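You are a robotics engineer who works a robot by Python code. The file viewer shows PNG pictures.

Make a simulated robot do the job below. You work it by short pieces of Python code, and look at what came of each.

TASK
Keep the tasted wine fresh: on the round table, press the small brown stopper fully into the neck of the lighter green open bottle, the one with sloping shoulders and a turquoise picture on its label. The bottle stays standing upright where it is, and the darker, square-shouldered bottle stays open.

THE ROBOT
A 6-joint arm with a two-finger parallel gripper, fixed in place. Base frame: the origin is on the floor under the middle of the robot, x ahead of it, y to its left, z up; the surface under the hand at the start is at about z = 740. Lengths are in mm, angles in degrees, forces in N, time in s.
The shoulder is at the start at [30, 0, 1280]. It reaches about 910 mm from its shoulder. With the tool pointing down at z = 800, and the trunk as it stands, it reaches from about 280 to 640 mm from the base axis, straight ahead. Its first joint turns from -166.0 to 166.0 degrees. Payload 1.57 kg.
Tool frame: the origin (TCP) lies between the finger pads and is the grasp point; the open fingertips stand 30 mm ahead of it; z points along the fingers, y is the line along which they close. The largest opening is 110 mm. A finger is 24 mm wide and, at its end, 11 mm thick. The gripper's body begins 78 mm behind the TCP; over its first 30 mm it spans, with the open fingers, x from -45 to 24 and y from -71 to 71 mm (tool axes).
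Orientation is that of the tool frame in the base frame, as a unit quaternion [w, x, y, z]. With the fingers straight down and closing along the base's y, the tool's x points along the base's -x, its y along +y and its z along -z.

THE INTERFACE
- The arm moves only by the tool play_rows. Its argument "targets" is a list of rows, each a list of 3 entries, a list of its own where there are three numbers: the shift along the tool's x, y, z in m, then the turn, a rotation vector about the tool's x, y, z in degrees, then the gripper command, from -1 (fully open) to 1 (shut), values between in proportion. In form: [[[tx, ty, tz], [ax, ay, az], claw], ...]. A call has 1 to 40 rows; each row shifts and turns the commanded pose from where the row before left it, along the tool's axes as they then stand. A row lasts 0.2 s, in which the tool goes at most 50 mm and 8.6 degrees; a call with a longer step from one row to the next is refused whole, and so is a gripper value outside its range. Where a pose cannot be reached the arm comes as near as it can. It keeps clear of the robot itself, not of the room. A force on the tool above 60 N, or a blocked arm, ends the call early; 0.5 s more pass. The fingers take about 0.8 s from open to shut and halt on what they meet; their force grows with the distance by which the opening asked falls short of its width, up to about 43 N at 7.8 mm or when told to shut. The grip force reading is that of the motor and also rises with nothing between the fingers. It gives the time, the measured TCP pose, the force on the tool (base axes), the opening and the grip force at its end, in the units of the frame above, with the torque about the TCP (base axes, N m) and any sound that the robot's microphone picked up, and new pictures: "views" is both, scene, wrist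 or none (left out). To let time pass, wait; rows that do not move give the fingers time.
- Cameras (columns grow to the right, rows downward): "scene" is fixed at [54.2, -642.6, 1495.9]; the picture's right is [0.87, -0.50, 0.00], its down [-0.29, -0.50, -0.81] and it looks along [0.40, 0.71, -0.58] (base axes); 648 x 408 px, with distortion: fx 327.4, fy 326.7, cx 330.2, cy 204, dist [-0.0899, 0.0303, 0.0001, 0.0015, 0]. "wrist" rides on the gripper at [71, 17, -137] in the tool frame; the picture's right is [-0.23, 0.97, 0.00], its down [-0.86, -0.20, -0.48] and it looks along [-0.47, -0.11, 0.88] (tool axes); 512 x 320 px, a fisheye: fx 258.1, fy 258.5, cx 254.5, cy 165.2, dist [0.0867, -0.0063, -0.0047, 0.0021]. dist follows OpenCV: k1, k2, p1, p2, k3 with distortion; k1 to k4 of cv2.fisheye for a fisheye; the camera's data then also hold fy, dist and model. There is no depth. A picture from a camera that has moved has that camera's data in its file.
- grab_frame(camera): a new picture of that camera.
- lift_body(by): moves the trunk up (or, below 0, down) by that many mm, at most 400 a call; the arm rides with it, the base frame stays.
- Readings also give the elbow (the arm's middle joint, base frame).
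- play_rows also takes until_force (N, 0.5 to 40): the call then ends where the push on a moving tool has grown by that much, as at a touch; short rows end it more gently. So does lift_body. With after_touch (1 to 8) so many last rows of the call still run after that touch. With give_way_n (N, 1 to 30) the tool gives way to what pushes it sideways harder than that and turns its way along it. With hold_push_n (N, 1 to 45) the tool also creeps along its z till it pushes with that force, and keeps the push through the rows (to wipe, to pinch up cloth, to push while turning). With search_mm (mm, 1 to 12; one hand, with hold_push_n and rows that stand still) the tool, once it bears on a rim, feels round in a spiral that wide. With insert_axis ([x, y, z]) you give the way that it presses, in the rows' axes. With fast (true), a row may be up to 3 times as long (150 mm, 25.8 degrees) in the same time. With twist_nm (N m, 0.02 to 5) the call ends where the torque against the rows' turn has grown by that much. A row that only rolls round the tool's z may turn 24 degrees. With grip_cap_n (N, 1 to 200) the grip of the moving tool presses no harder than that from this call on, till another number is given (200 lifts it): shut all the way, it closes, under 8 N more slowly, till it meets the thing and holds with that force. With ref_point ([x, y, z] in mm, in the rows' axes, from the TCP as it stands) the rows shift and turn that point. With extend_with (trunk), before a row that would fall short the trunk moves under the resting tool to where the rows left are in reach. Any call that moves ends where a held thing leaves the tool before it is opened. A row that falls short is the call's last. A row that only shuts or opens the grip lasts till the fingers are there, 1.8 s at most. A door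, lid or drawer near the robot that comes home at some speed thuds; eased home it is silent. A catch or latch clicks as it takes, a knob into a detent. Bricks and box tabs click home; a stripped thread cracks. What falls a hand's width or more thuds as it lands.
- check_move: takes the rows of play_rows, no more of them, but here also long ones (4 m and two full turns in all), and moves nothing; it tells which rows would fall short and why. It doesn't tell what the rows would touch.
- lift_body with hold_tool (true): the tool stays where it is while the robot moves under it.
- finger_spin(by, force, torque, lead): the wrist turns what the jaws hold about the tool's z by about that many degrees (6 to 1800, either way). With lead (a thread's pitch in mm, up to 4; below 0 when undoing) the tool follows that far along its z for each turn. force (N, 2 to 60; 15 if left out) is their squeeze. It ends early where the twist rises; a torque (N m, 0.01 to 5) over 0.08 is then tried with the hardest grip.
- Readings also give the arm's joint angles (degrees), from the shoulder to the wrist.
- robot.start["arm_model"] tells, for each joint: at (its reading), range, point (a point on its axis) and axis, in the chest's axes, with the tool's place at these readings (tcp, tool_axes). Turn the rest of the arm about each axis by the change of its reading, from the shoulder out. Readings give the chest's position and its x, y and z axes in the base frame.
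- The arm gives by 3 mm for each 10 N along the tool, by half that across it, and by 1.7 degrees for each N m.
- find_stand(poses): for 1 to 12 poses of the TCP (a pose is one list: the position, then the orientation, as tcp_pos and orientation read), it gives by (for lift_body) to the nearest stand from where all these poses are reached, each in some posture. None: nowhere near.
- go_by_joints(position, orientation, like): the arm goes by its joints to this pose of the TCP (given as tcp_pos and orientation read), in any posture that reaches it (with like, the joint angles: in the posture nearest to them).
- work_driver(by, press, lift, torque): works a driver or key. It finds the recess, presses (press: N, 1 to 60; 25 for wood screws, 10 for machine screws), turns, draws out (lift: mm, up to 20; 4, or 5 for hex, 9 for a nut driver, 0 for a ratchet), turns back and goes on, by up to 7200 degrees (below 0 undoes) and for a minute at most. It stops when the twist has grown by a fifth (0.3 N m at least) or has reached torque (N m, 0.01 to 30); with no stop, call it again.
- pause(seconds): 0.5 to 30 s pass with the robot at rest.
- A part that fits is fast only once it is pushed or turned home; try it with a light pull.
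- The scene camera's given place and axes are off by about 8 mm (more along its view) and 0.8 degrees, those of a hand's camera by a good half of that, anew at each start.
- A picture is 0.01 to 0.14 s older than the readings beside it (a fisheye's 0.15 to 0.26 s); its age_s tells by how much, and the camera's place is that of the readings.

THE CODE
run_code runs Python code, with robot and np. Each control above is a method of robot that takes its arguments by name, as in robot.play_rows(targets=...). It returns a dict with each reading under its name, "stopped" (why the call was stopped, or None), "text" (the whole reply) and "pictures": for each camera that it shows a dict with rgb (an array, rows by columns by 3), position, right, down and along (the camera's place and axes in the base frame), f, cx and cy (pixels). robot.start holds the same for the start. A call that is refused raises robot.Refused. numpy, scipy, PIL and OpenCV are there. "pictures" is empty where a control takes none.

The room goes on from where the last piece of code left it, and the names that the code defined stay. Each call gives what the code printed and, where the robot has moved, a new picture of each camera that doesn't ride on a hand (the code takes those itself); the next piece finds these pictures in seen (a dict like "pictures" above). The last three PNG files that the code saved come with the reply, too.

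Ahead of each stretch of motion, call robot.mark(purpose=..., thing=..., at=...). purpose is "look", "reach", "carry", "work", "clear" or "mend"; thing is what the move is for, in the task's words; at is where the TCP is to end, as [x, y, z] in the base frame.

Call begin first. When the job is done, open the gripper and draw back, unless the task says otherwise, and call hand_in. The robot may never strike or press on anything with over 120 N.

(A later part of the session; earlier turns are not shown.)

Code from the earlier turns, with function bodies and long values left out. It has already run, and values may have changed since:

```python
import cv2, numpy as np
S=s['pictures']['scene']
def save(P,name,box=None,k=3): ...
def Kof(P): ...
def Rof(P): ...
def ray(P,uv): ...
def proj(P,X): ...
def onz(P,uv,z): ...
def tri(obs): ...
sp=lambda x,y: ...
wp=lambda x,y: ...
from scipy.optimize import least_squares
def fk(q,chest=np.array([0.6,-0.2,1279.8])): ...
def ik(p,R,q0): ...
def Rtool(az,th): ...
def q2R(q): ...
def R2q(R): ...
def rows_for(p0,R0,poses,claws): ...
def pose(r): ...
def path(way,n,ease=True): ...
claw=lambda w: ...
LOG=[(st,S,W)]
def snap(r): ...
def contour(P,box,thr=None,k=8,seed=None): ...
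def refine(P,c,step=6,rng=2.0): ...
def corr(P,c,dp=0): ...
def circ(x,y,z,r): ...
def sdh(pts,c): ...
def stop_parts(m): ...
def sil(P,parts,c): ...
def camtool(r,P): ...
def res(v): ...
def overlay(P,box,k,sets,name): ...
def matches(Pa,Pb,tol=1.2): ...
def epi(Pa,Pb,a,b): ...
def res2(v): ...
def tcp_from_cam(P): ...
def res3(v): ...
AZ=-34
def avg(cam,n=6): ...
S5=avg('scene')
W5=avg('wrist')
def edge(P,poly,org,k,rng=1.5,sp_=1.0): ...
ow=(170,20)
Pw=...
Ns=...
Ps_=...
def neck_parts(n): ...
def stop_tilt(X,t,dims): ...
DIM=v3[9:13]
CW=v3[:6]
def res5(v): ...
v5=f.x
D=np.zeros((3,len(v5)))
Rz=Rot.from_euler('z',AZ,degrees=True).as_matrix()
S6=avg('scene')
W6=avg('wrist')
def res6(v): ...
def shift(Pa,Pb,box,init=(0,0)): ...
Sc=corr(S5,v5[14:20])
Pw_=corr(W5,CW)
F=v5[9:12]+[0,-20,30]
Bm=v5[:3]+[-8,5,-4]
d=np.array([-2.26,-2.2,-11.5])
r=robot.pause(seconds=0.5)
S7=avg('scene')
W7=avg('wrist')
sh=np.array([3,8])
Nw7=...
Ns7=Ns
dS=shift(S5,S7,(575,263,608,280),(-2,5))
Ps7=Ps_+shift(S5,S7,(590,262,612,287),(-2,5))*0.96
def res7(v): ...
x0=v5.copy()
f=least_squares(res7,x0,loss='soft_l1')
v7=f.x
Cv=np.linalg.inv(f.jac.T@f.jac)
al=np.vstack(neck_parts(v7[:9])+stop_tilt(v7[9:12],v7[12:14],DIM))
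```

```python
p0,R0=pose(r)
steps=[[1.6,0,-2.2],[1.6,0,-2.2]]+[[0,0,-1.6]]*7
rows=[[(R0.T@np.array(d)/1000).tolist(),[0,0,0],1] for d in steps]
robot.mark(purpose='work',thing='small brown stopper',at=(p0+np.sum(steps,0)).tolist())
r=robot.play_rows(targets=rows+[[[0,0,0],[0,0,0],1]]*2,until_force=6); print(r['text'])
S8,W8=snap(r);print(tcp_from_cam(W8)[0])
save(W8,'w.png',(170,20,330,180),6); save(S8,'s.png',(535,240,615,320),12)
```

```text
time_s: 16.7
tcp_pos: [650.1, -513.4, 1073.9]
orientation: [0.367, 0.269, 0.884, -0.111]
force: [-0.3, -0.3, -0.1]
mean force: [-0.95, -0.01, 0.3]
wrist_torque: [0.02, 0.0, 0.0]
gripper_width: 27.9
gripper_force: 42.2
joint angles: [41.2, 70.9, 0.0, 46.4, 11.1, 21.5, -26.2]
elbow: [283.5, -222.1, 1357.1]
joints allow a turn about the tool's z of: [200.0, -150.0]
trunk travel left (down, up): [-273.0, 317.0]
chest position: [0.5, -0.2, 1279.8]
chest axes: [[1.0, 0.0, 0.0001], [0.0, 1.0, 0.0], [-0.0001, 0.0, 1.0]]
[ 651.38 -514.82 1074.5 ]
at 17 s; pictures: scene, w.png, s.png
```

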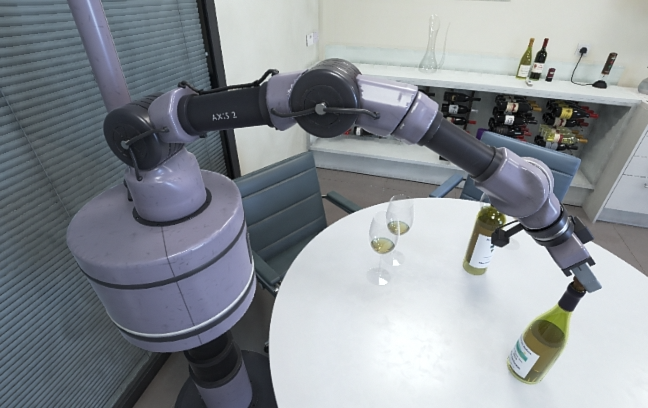

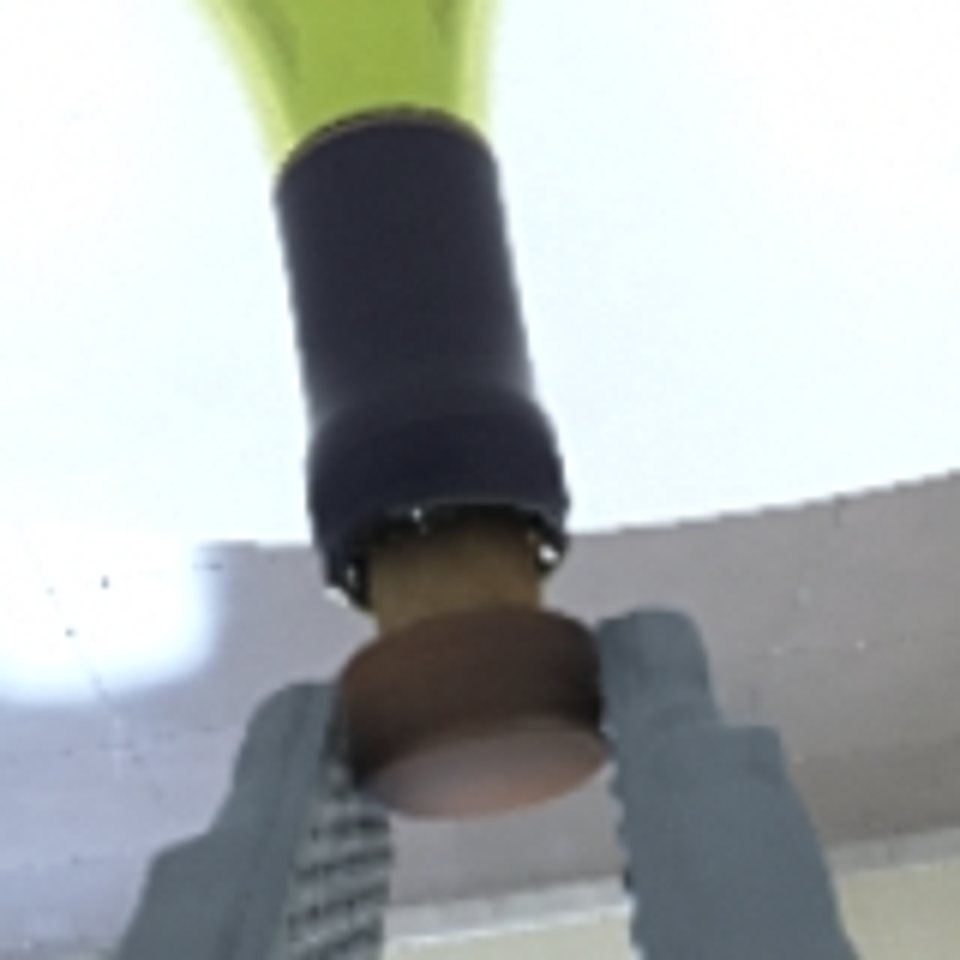

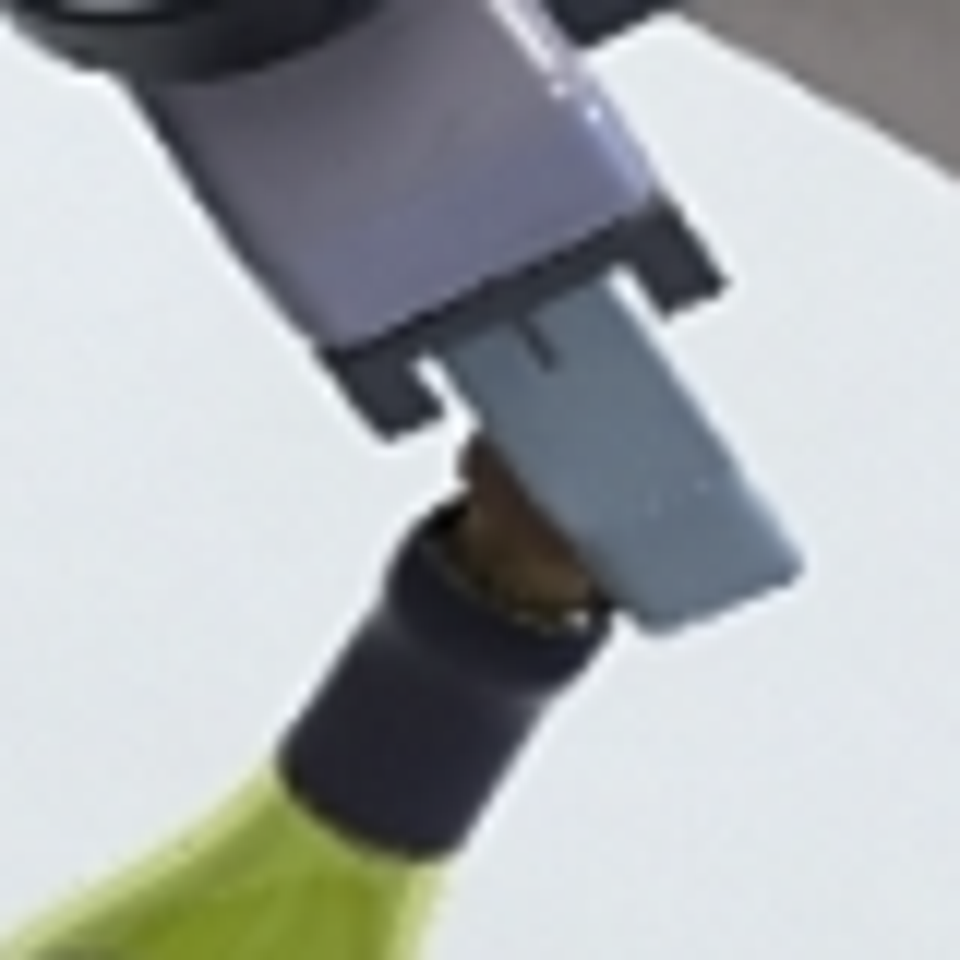

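```python
p0,R0=pose(r)
steps=[[-0.03,0,-1.5]]*12
rows=[[(R0.T@np.array(d)/1000).tolist(),[0,0,0],1] for d in steps]
robot.mark(purpose='work',thing='small brown stopper',at=[650,-513.5,1061])
r=robot.play_rows(targets=rows+[[[0,0,0],[0,0,0],1]]*2,until_force=25); print(r['text'])
S9,W9=snap(r);print(tcp_from_cam(W9)[0],shift(S7,S9,(552,298,580,320)))
save(W9,'w.png',(170,20,330,180),6); save(S9,'s.png',(535,240,615,320),12)
```

```text
time_s: 19.7
tcp_pos: [649.5, -514.3, 1062.5]
orientation: [0.371, 0.269, 0.882, -0.113]
force: [-1.3, -0.6, 11.2]
mean force: [-1.08, 0.27, 11.57]
wrist_torque: [0.0, -0.1, -0.01]
gripper_width: 27.9
gripper_force: 42.7
joint angles: [41.2, 72.1, 0.0, 46.4, 13.5, 19.6, -27.7]
elbow: [284.6, -222.7, 1351.6]
joints allow a turn about the tool's z of: [200.0, -140.0]
trunk travel left (down, up): [-273.0, 317.0]
chest position: [-1.5, 1.0, 1281.4]
chest axes: [[1.0, 0.0, 0.001], [0.0, 1.0, -0.0007], [-0.001, 0.0007, 1.0]]
heard: snap
[ 650.91 -515.78 1060.35] [-0.03  0.01]
at 20 s; pictures: scene, w.png, s.png
```

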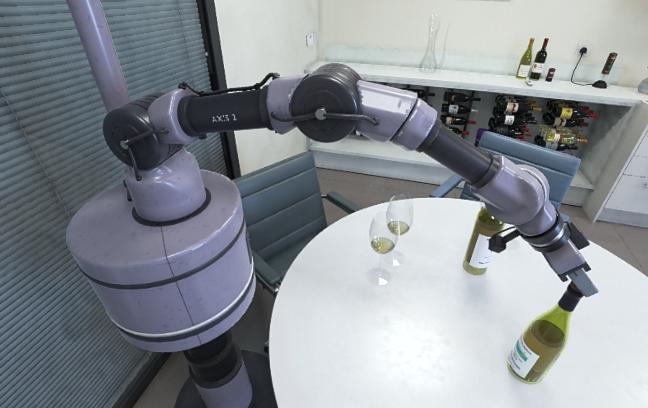

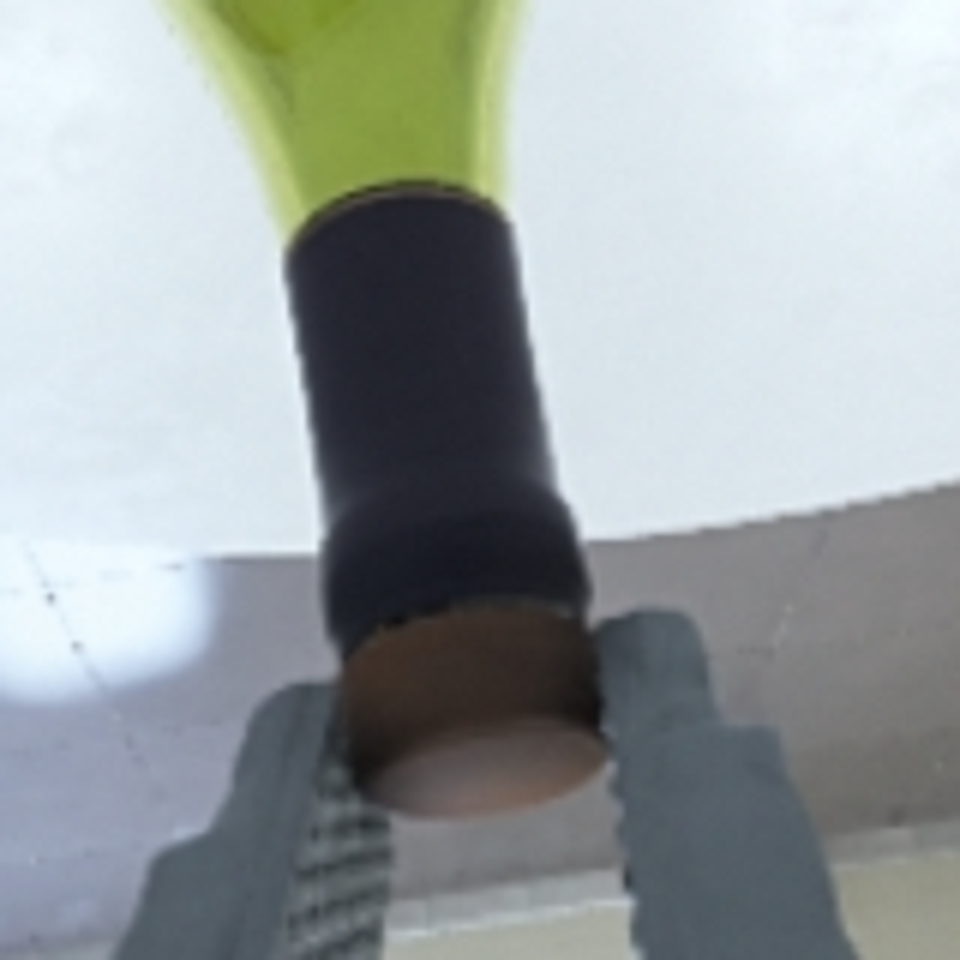

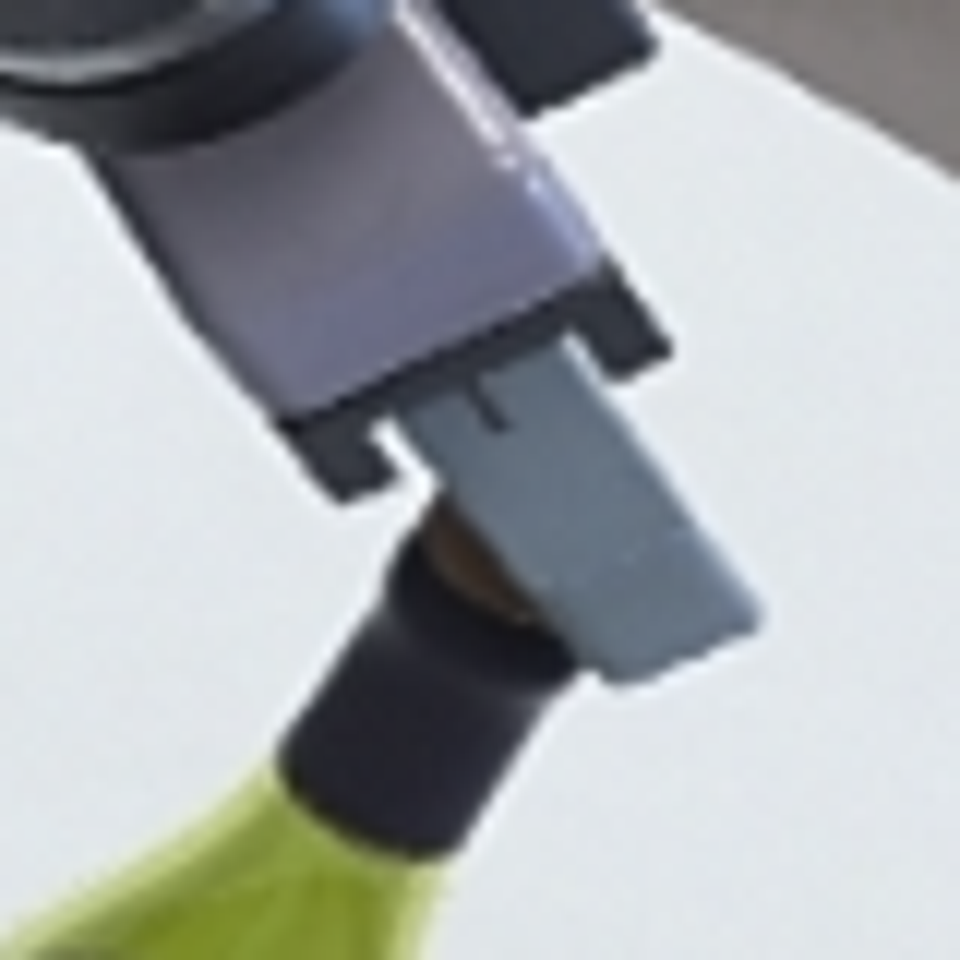

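```python
p0,R0=pose(r)
rows=[[(R0.T@np.array([0,0,-1.2])/1000).tolist(),[0,0,0],1]]*5
robot.mark(purpose='work',thing='small brown stopper',at=[650,-514,1061])
r=robot.play_rows(targets=rows+[[[0,0,0],[0,0,0],1]]*2,until_force=16); print(r['text'])
S10,W10=snap(r);print(tcp_from_cam(W10)[0],shift(S7,S10,(552,298,580,320)),shift(W9,W10,(210,45,270,115)),shift(W9,W10,(235,140,268,162)))
save(W10,'w.png',(200,90,310,190),9); save(S10,'s.png',(535,240,615,320),12)
```

```text
time_s: 21.3
tcp_pos: [649.3, -514.2, 1062.4]
orientation: [0.374, 0.269, 0.88, -0.115]
force: [-1.1, 1.2, 19.9]
mean force: [-0.09, 1.38, 20.93]
wrist_torque: [-0.1, -0.17, 0.01]
gripper_width: 27.9
gripper_force: 42.5
joint angles: [41.2, 72.2, 0.0, 46.6, 14.5, 18.8, -28.4]
elbow: [285.8, -224.5, 1351.6]
joints allow a turn about the tool's z of: [200.0, -140.0]
trunk travel left (down, up): [-273.0, 317.0]
chest position: [-2.4, 2.6, 1279.7]
chest axes: [[1.0, 0.0, 0.0016], [0.0, 1.0, -0.0014], [-0.0016, 0.0014, 1.0]]
[ 650.34 -513.05 1063.21] [-0.01  0.05] [-0.03 -0.62] [ 0.06 -0.04]
at 21 s; pictures: scene, w.png, s.png
```

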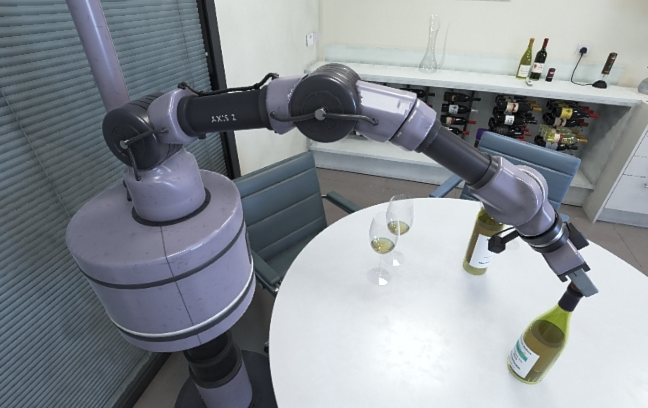

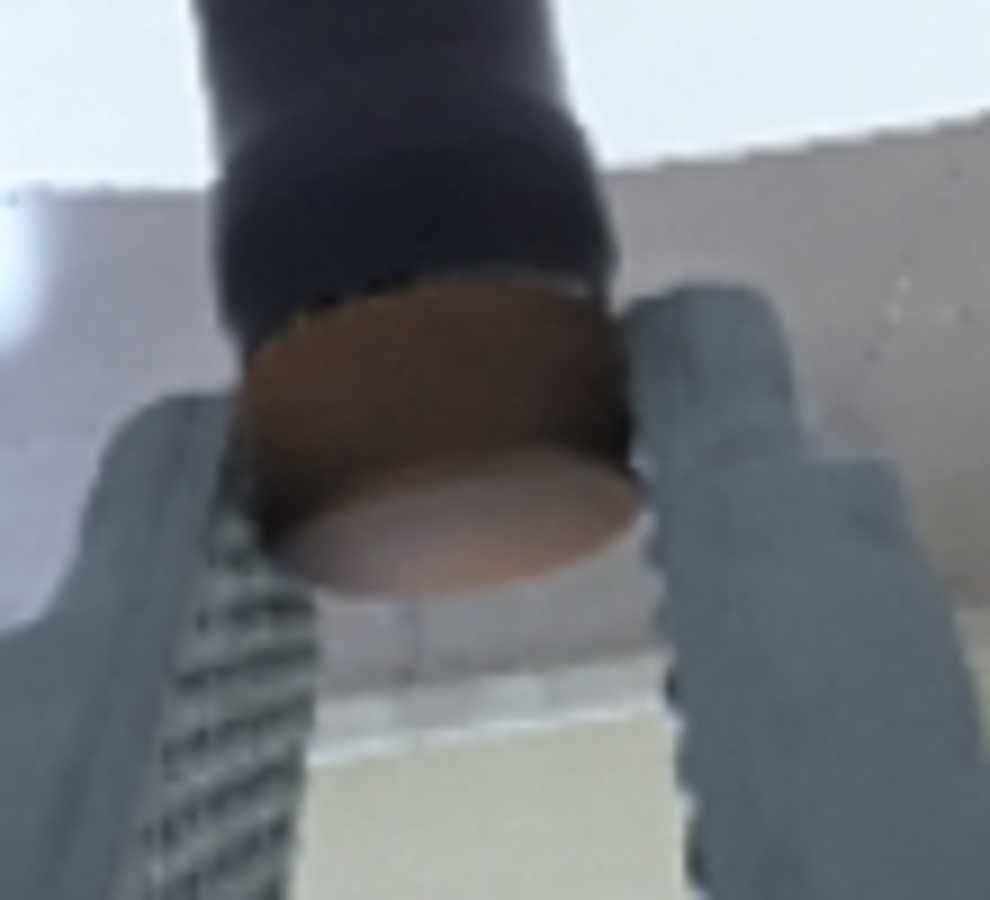

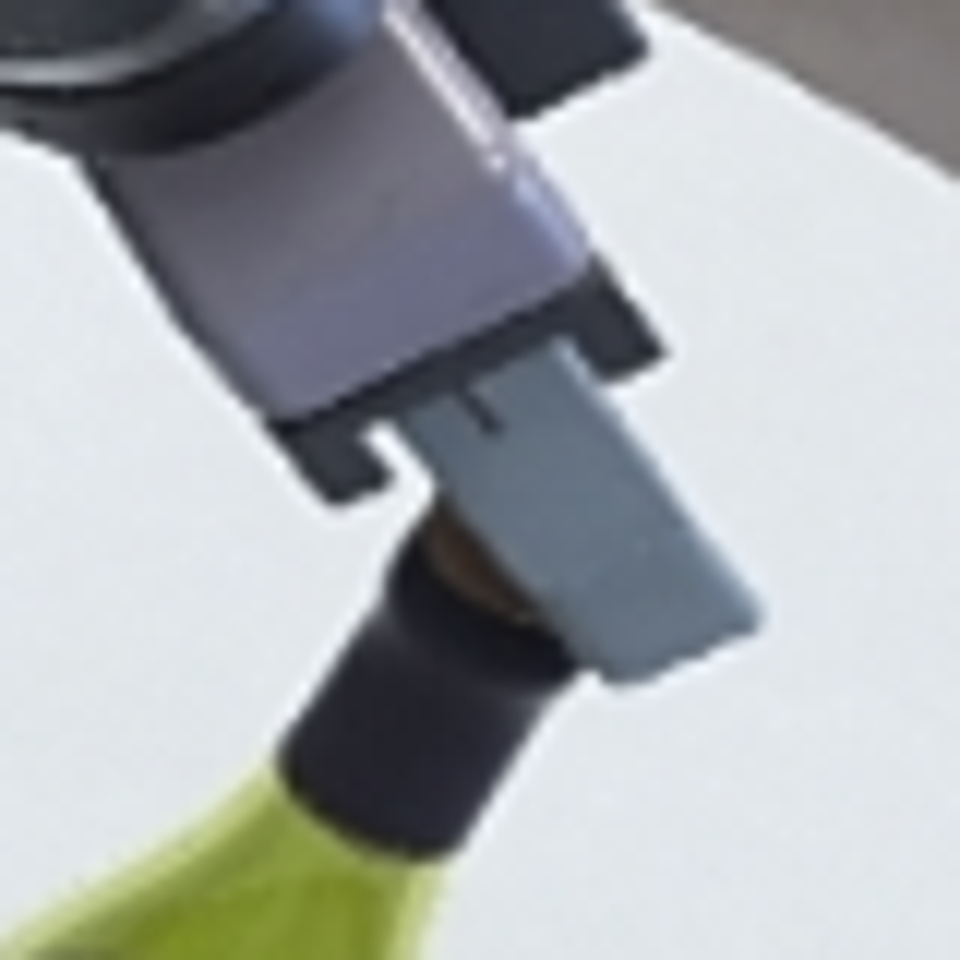

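```python
R0=Rtool(AZ,45)
rows=[[(R0.T@np.array([0,0,z])/1000).tolist(),[0,0,0],1] for z in (2.5,3,3,2.5,2,1.5)]
robot.mark(purpose='work',thing='small brown stopper',at=[650,-514,1063])
r=robot.play_rows(targets=rows+[[[0,0,0],[0,0,0],1]]*3); print(r['text'])
S11,W11=snap(r);print(tcp_from_cam(W11)[0],shift(S7,S11,(552,298,580,320)),shift(W9,W11,(210,45,270,115)),shift(W9,W11,(235,140,268,162)))
save(W11,'w.png',(200,90,310,190),9)
```

```text
time_s: 23.4
tcp_pos: [649.6, -514.0, 1061.7]
orientation: [0.366, 0.27, 0.884, -0.112]
force: [-0.6, -0.7, -5.6]
mean force: [-0.2, -0.91, -4.35]
wrist_torque: [-0.01, 0.04, -0.01]
gripper_width: 27.9
gripper_force: 42.2
joint angles: [41.1, 71.8, 0.0, 46.4, 11.9, 20.4, -26.5]
elbow: [284.3, -222.9, 1353.4]
joints allow a turn about the tool's z of: [200.0, -140.0]
trunk travel left (down, up): [-273.0, 317.0]
chest position: [-0.3, -0.7, 1279.3]
chest axes: [[1.0, 0.0, -0.0004], [0.0, 1.0, 0.0004], [0.0004, -0.0004, 1.0]]
[ 650.26 -513.64 1062.15] [-0.18 -0.32] [0.21 0.92] [0.07 0.15]
at 23 s; pictures: scene, w.png
```

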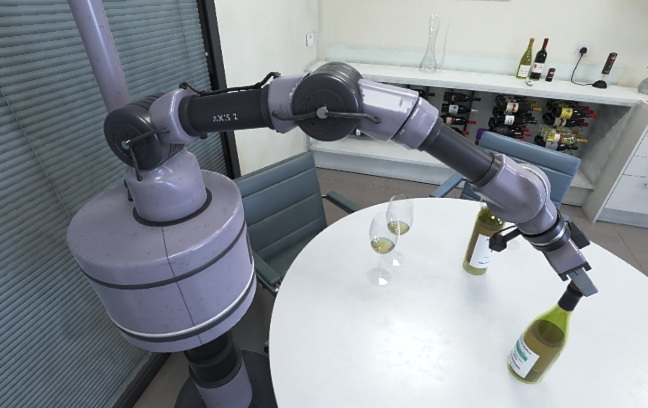

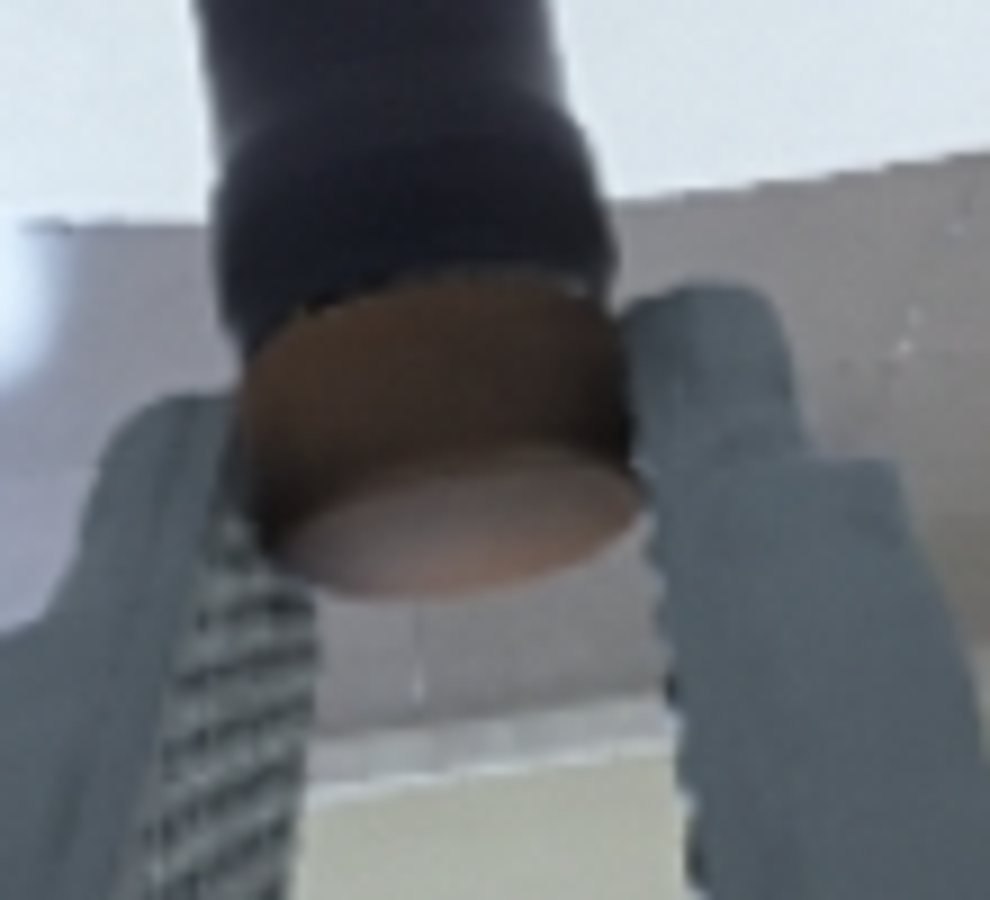

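```python
p0,R0=pose(r)
E=np.array([575,-463,1155.])
rows=[[(R0.T@np.array([0,0,-2.])/1000).tolist(),[0,0,0],1],[[0,0,0],[0,0,0],claw(60)]]
ps=path([[*p0,AZ,45],[*E,AZ,42]],7)
rows+=rows_for(p0,R0,ps,[claw(80),claw(100)]+[-1]*5)
print(robot.check_move(targets=rows)['text'])
robot.mark(purpose='clear',thing='small brown stopper',at=E.tolist())
r=robot.play_rows(targets=rows); print(r['text'])
S12,W12=snap(r);S12=avg('scene')
print('light',shift(S,S12,(503,315,570,388)),'dark',shift(S,S12,(460,235,495,278)),'glass',shift(S,S12,(366,232,400,258)))
save(W12,'w.png',None,2.5); save(S12,'s.png',(340,150,648,408),4); save(S12,'s2.png',(545,260,605,320),14)
```

```text
every row is in reach
time_s: 26.1
tcp_pos: [574.0, -462.4, 1154.2]
orientation: [0.345, 0.273, 0.892, -0.107]
force: [0.2, 0.4, -0.5]
wrist_torque: [0.01, -0.02, 0.01]
gripper_width: 110.0
gripper_force: 0.1
joint angles: [42.1, 46.5, 0.0, 79.4, 20.0, 15.3, -33.2]
elbow: [235.2, -184.3, 1490.1]
joints allow a turn about the tool's z of: [210.0, -140.0]
trunk travel left (down, up): [-273.0, 317.0]
chest position: [-0.7, -0.3, 1279.3]
chest axes: [[1.0, 0.0, -0.0001], [0.0, 1.0, 0.0001], [0.0001, -0.0001, 1.0]]
light [-0.02 -0.02] dark [-0.    0.08] glass [-0.   -0.05]
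at 26 s; pictures: scene, w.png, s.png, s2.png
```

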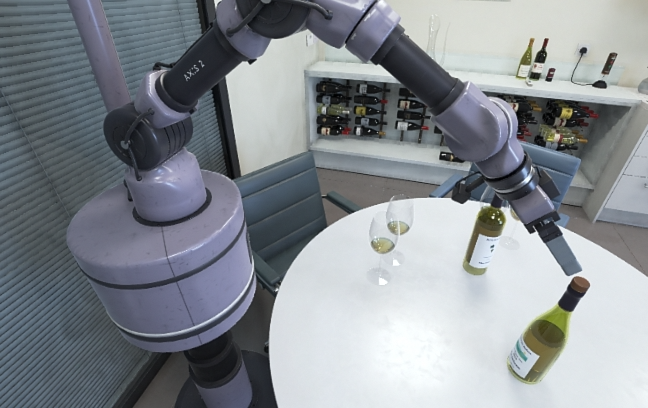

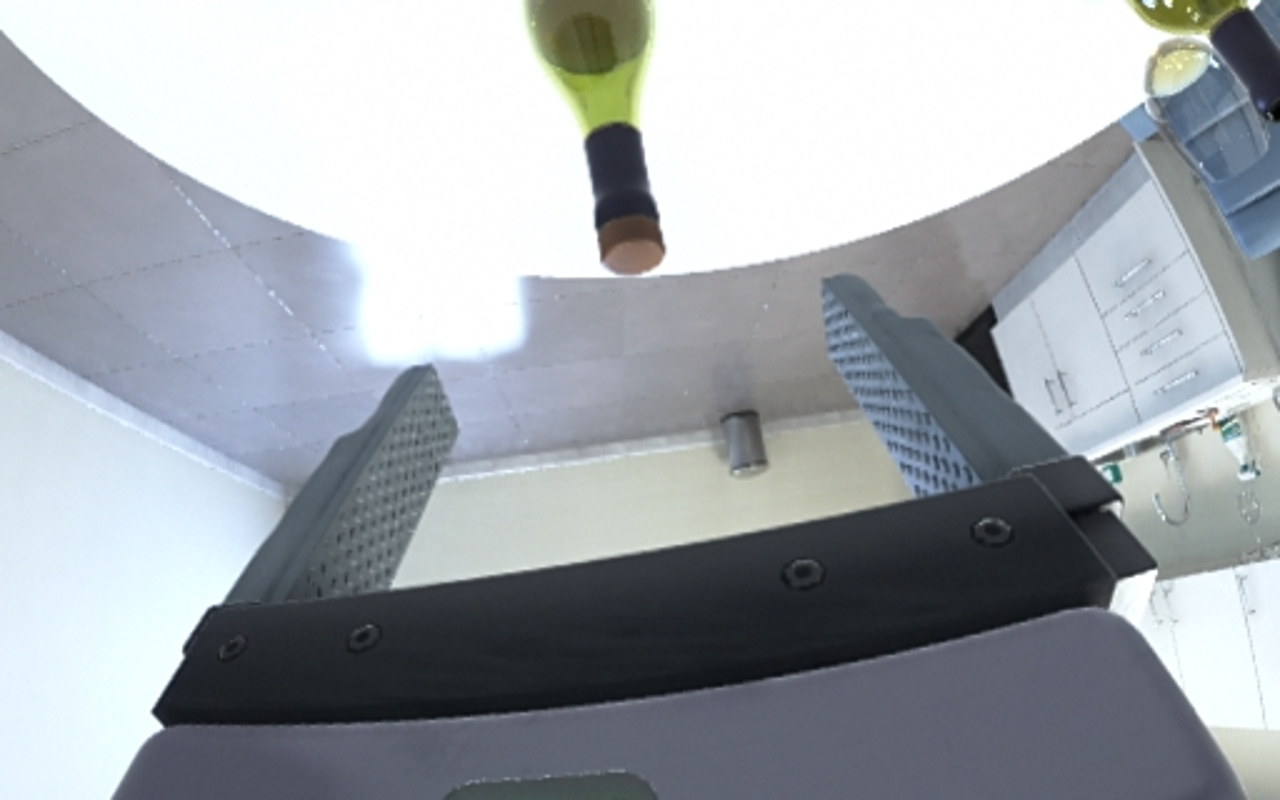

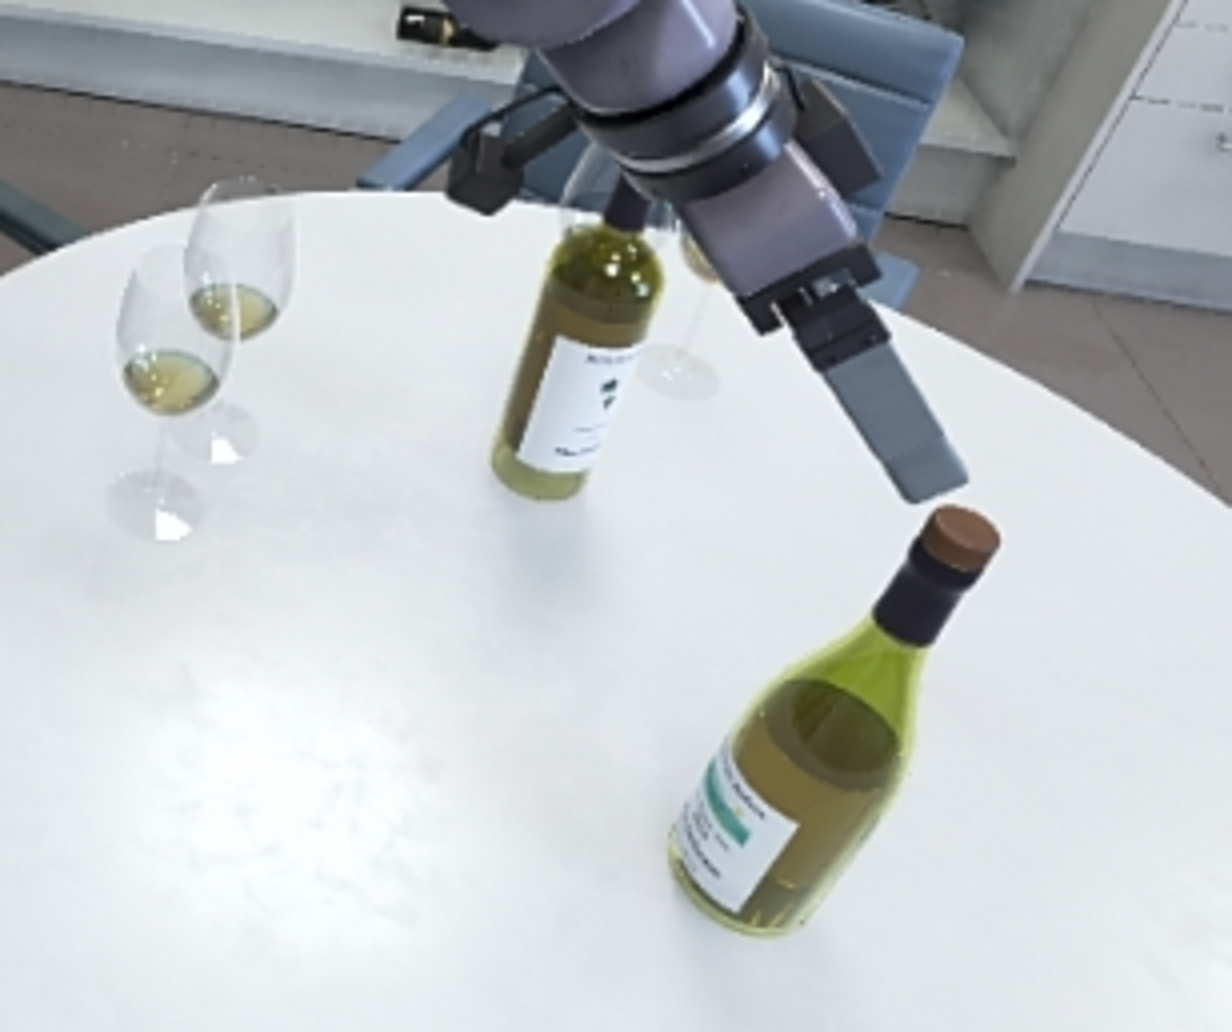

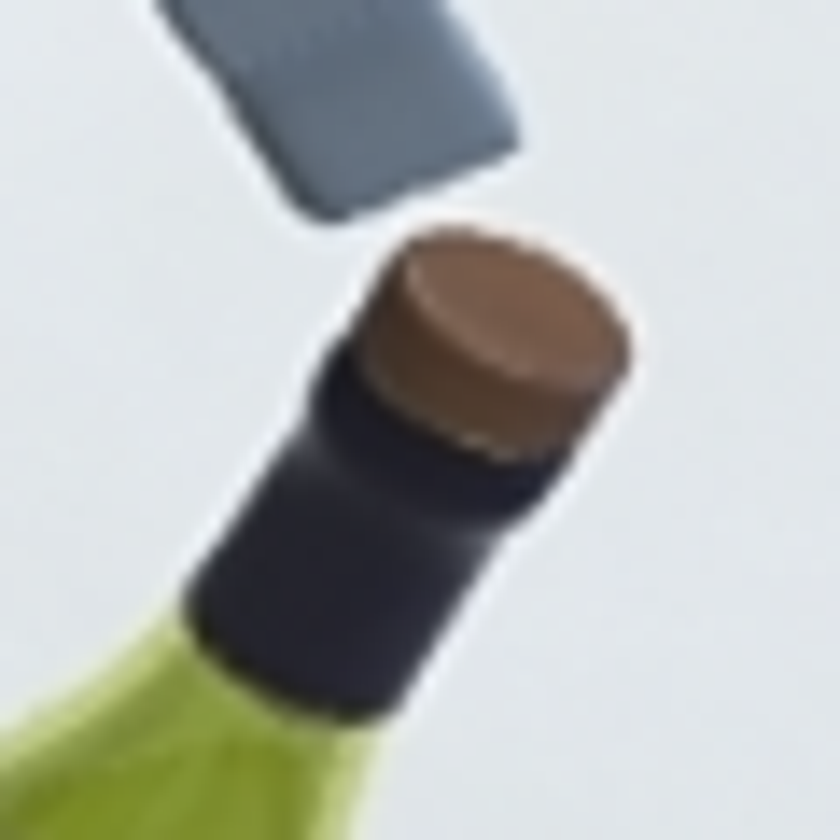

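Request:
hand_in()

```text
Handed in.
```

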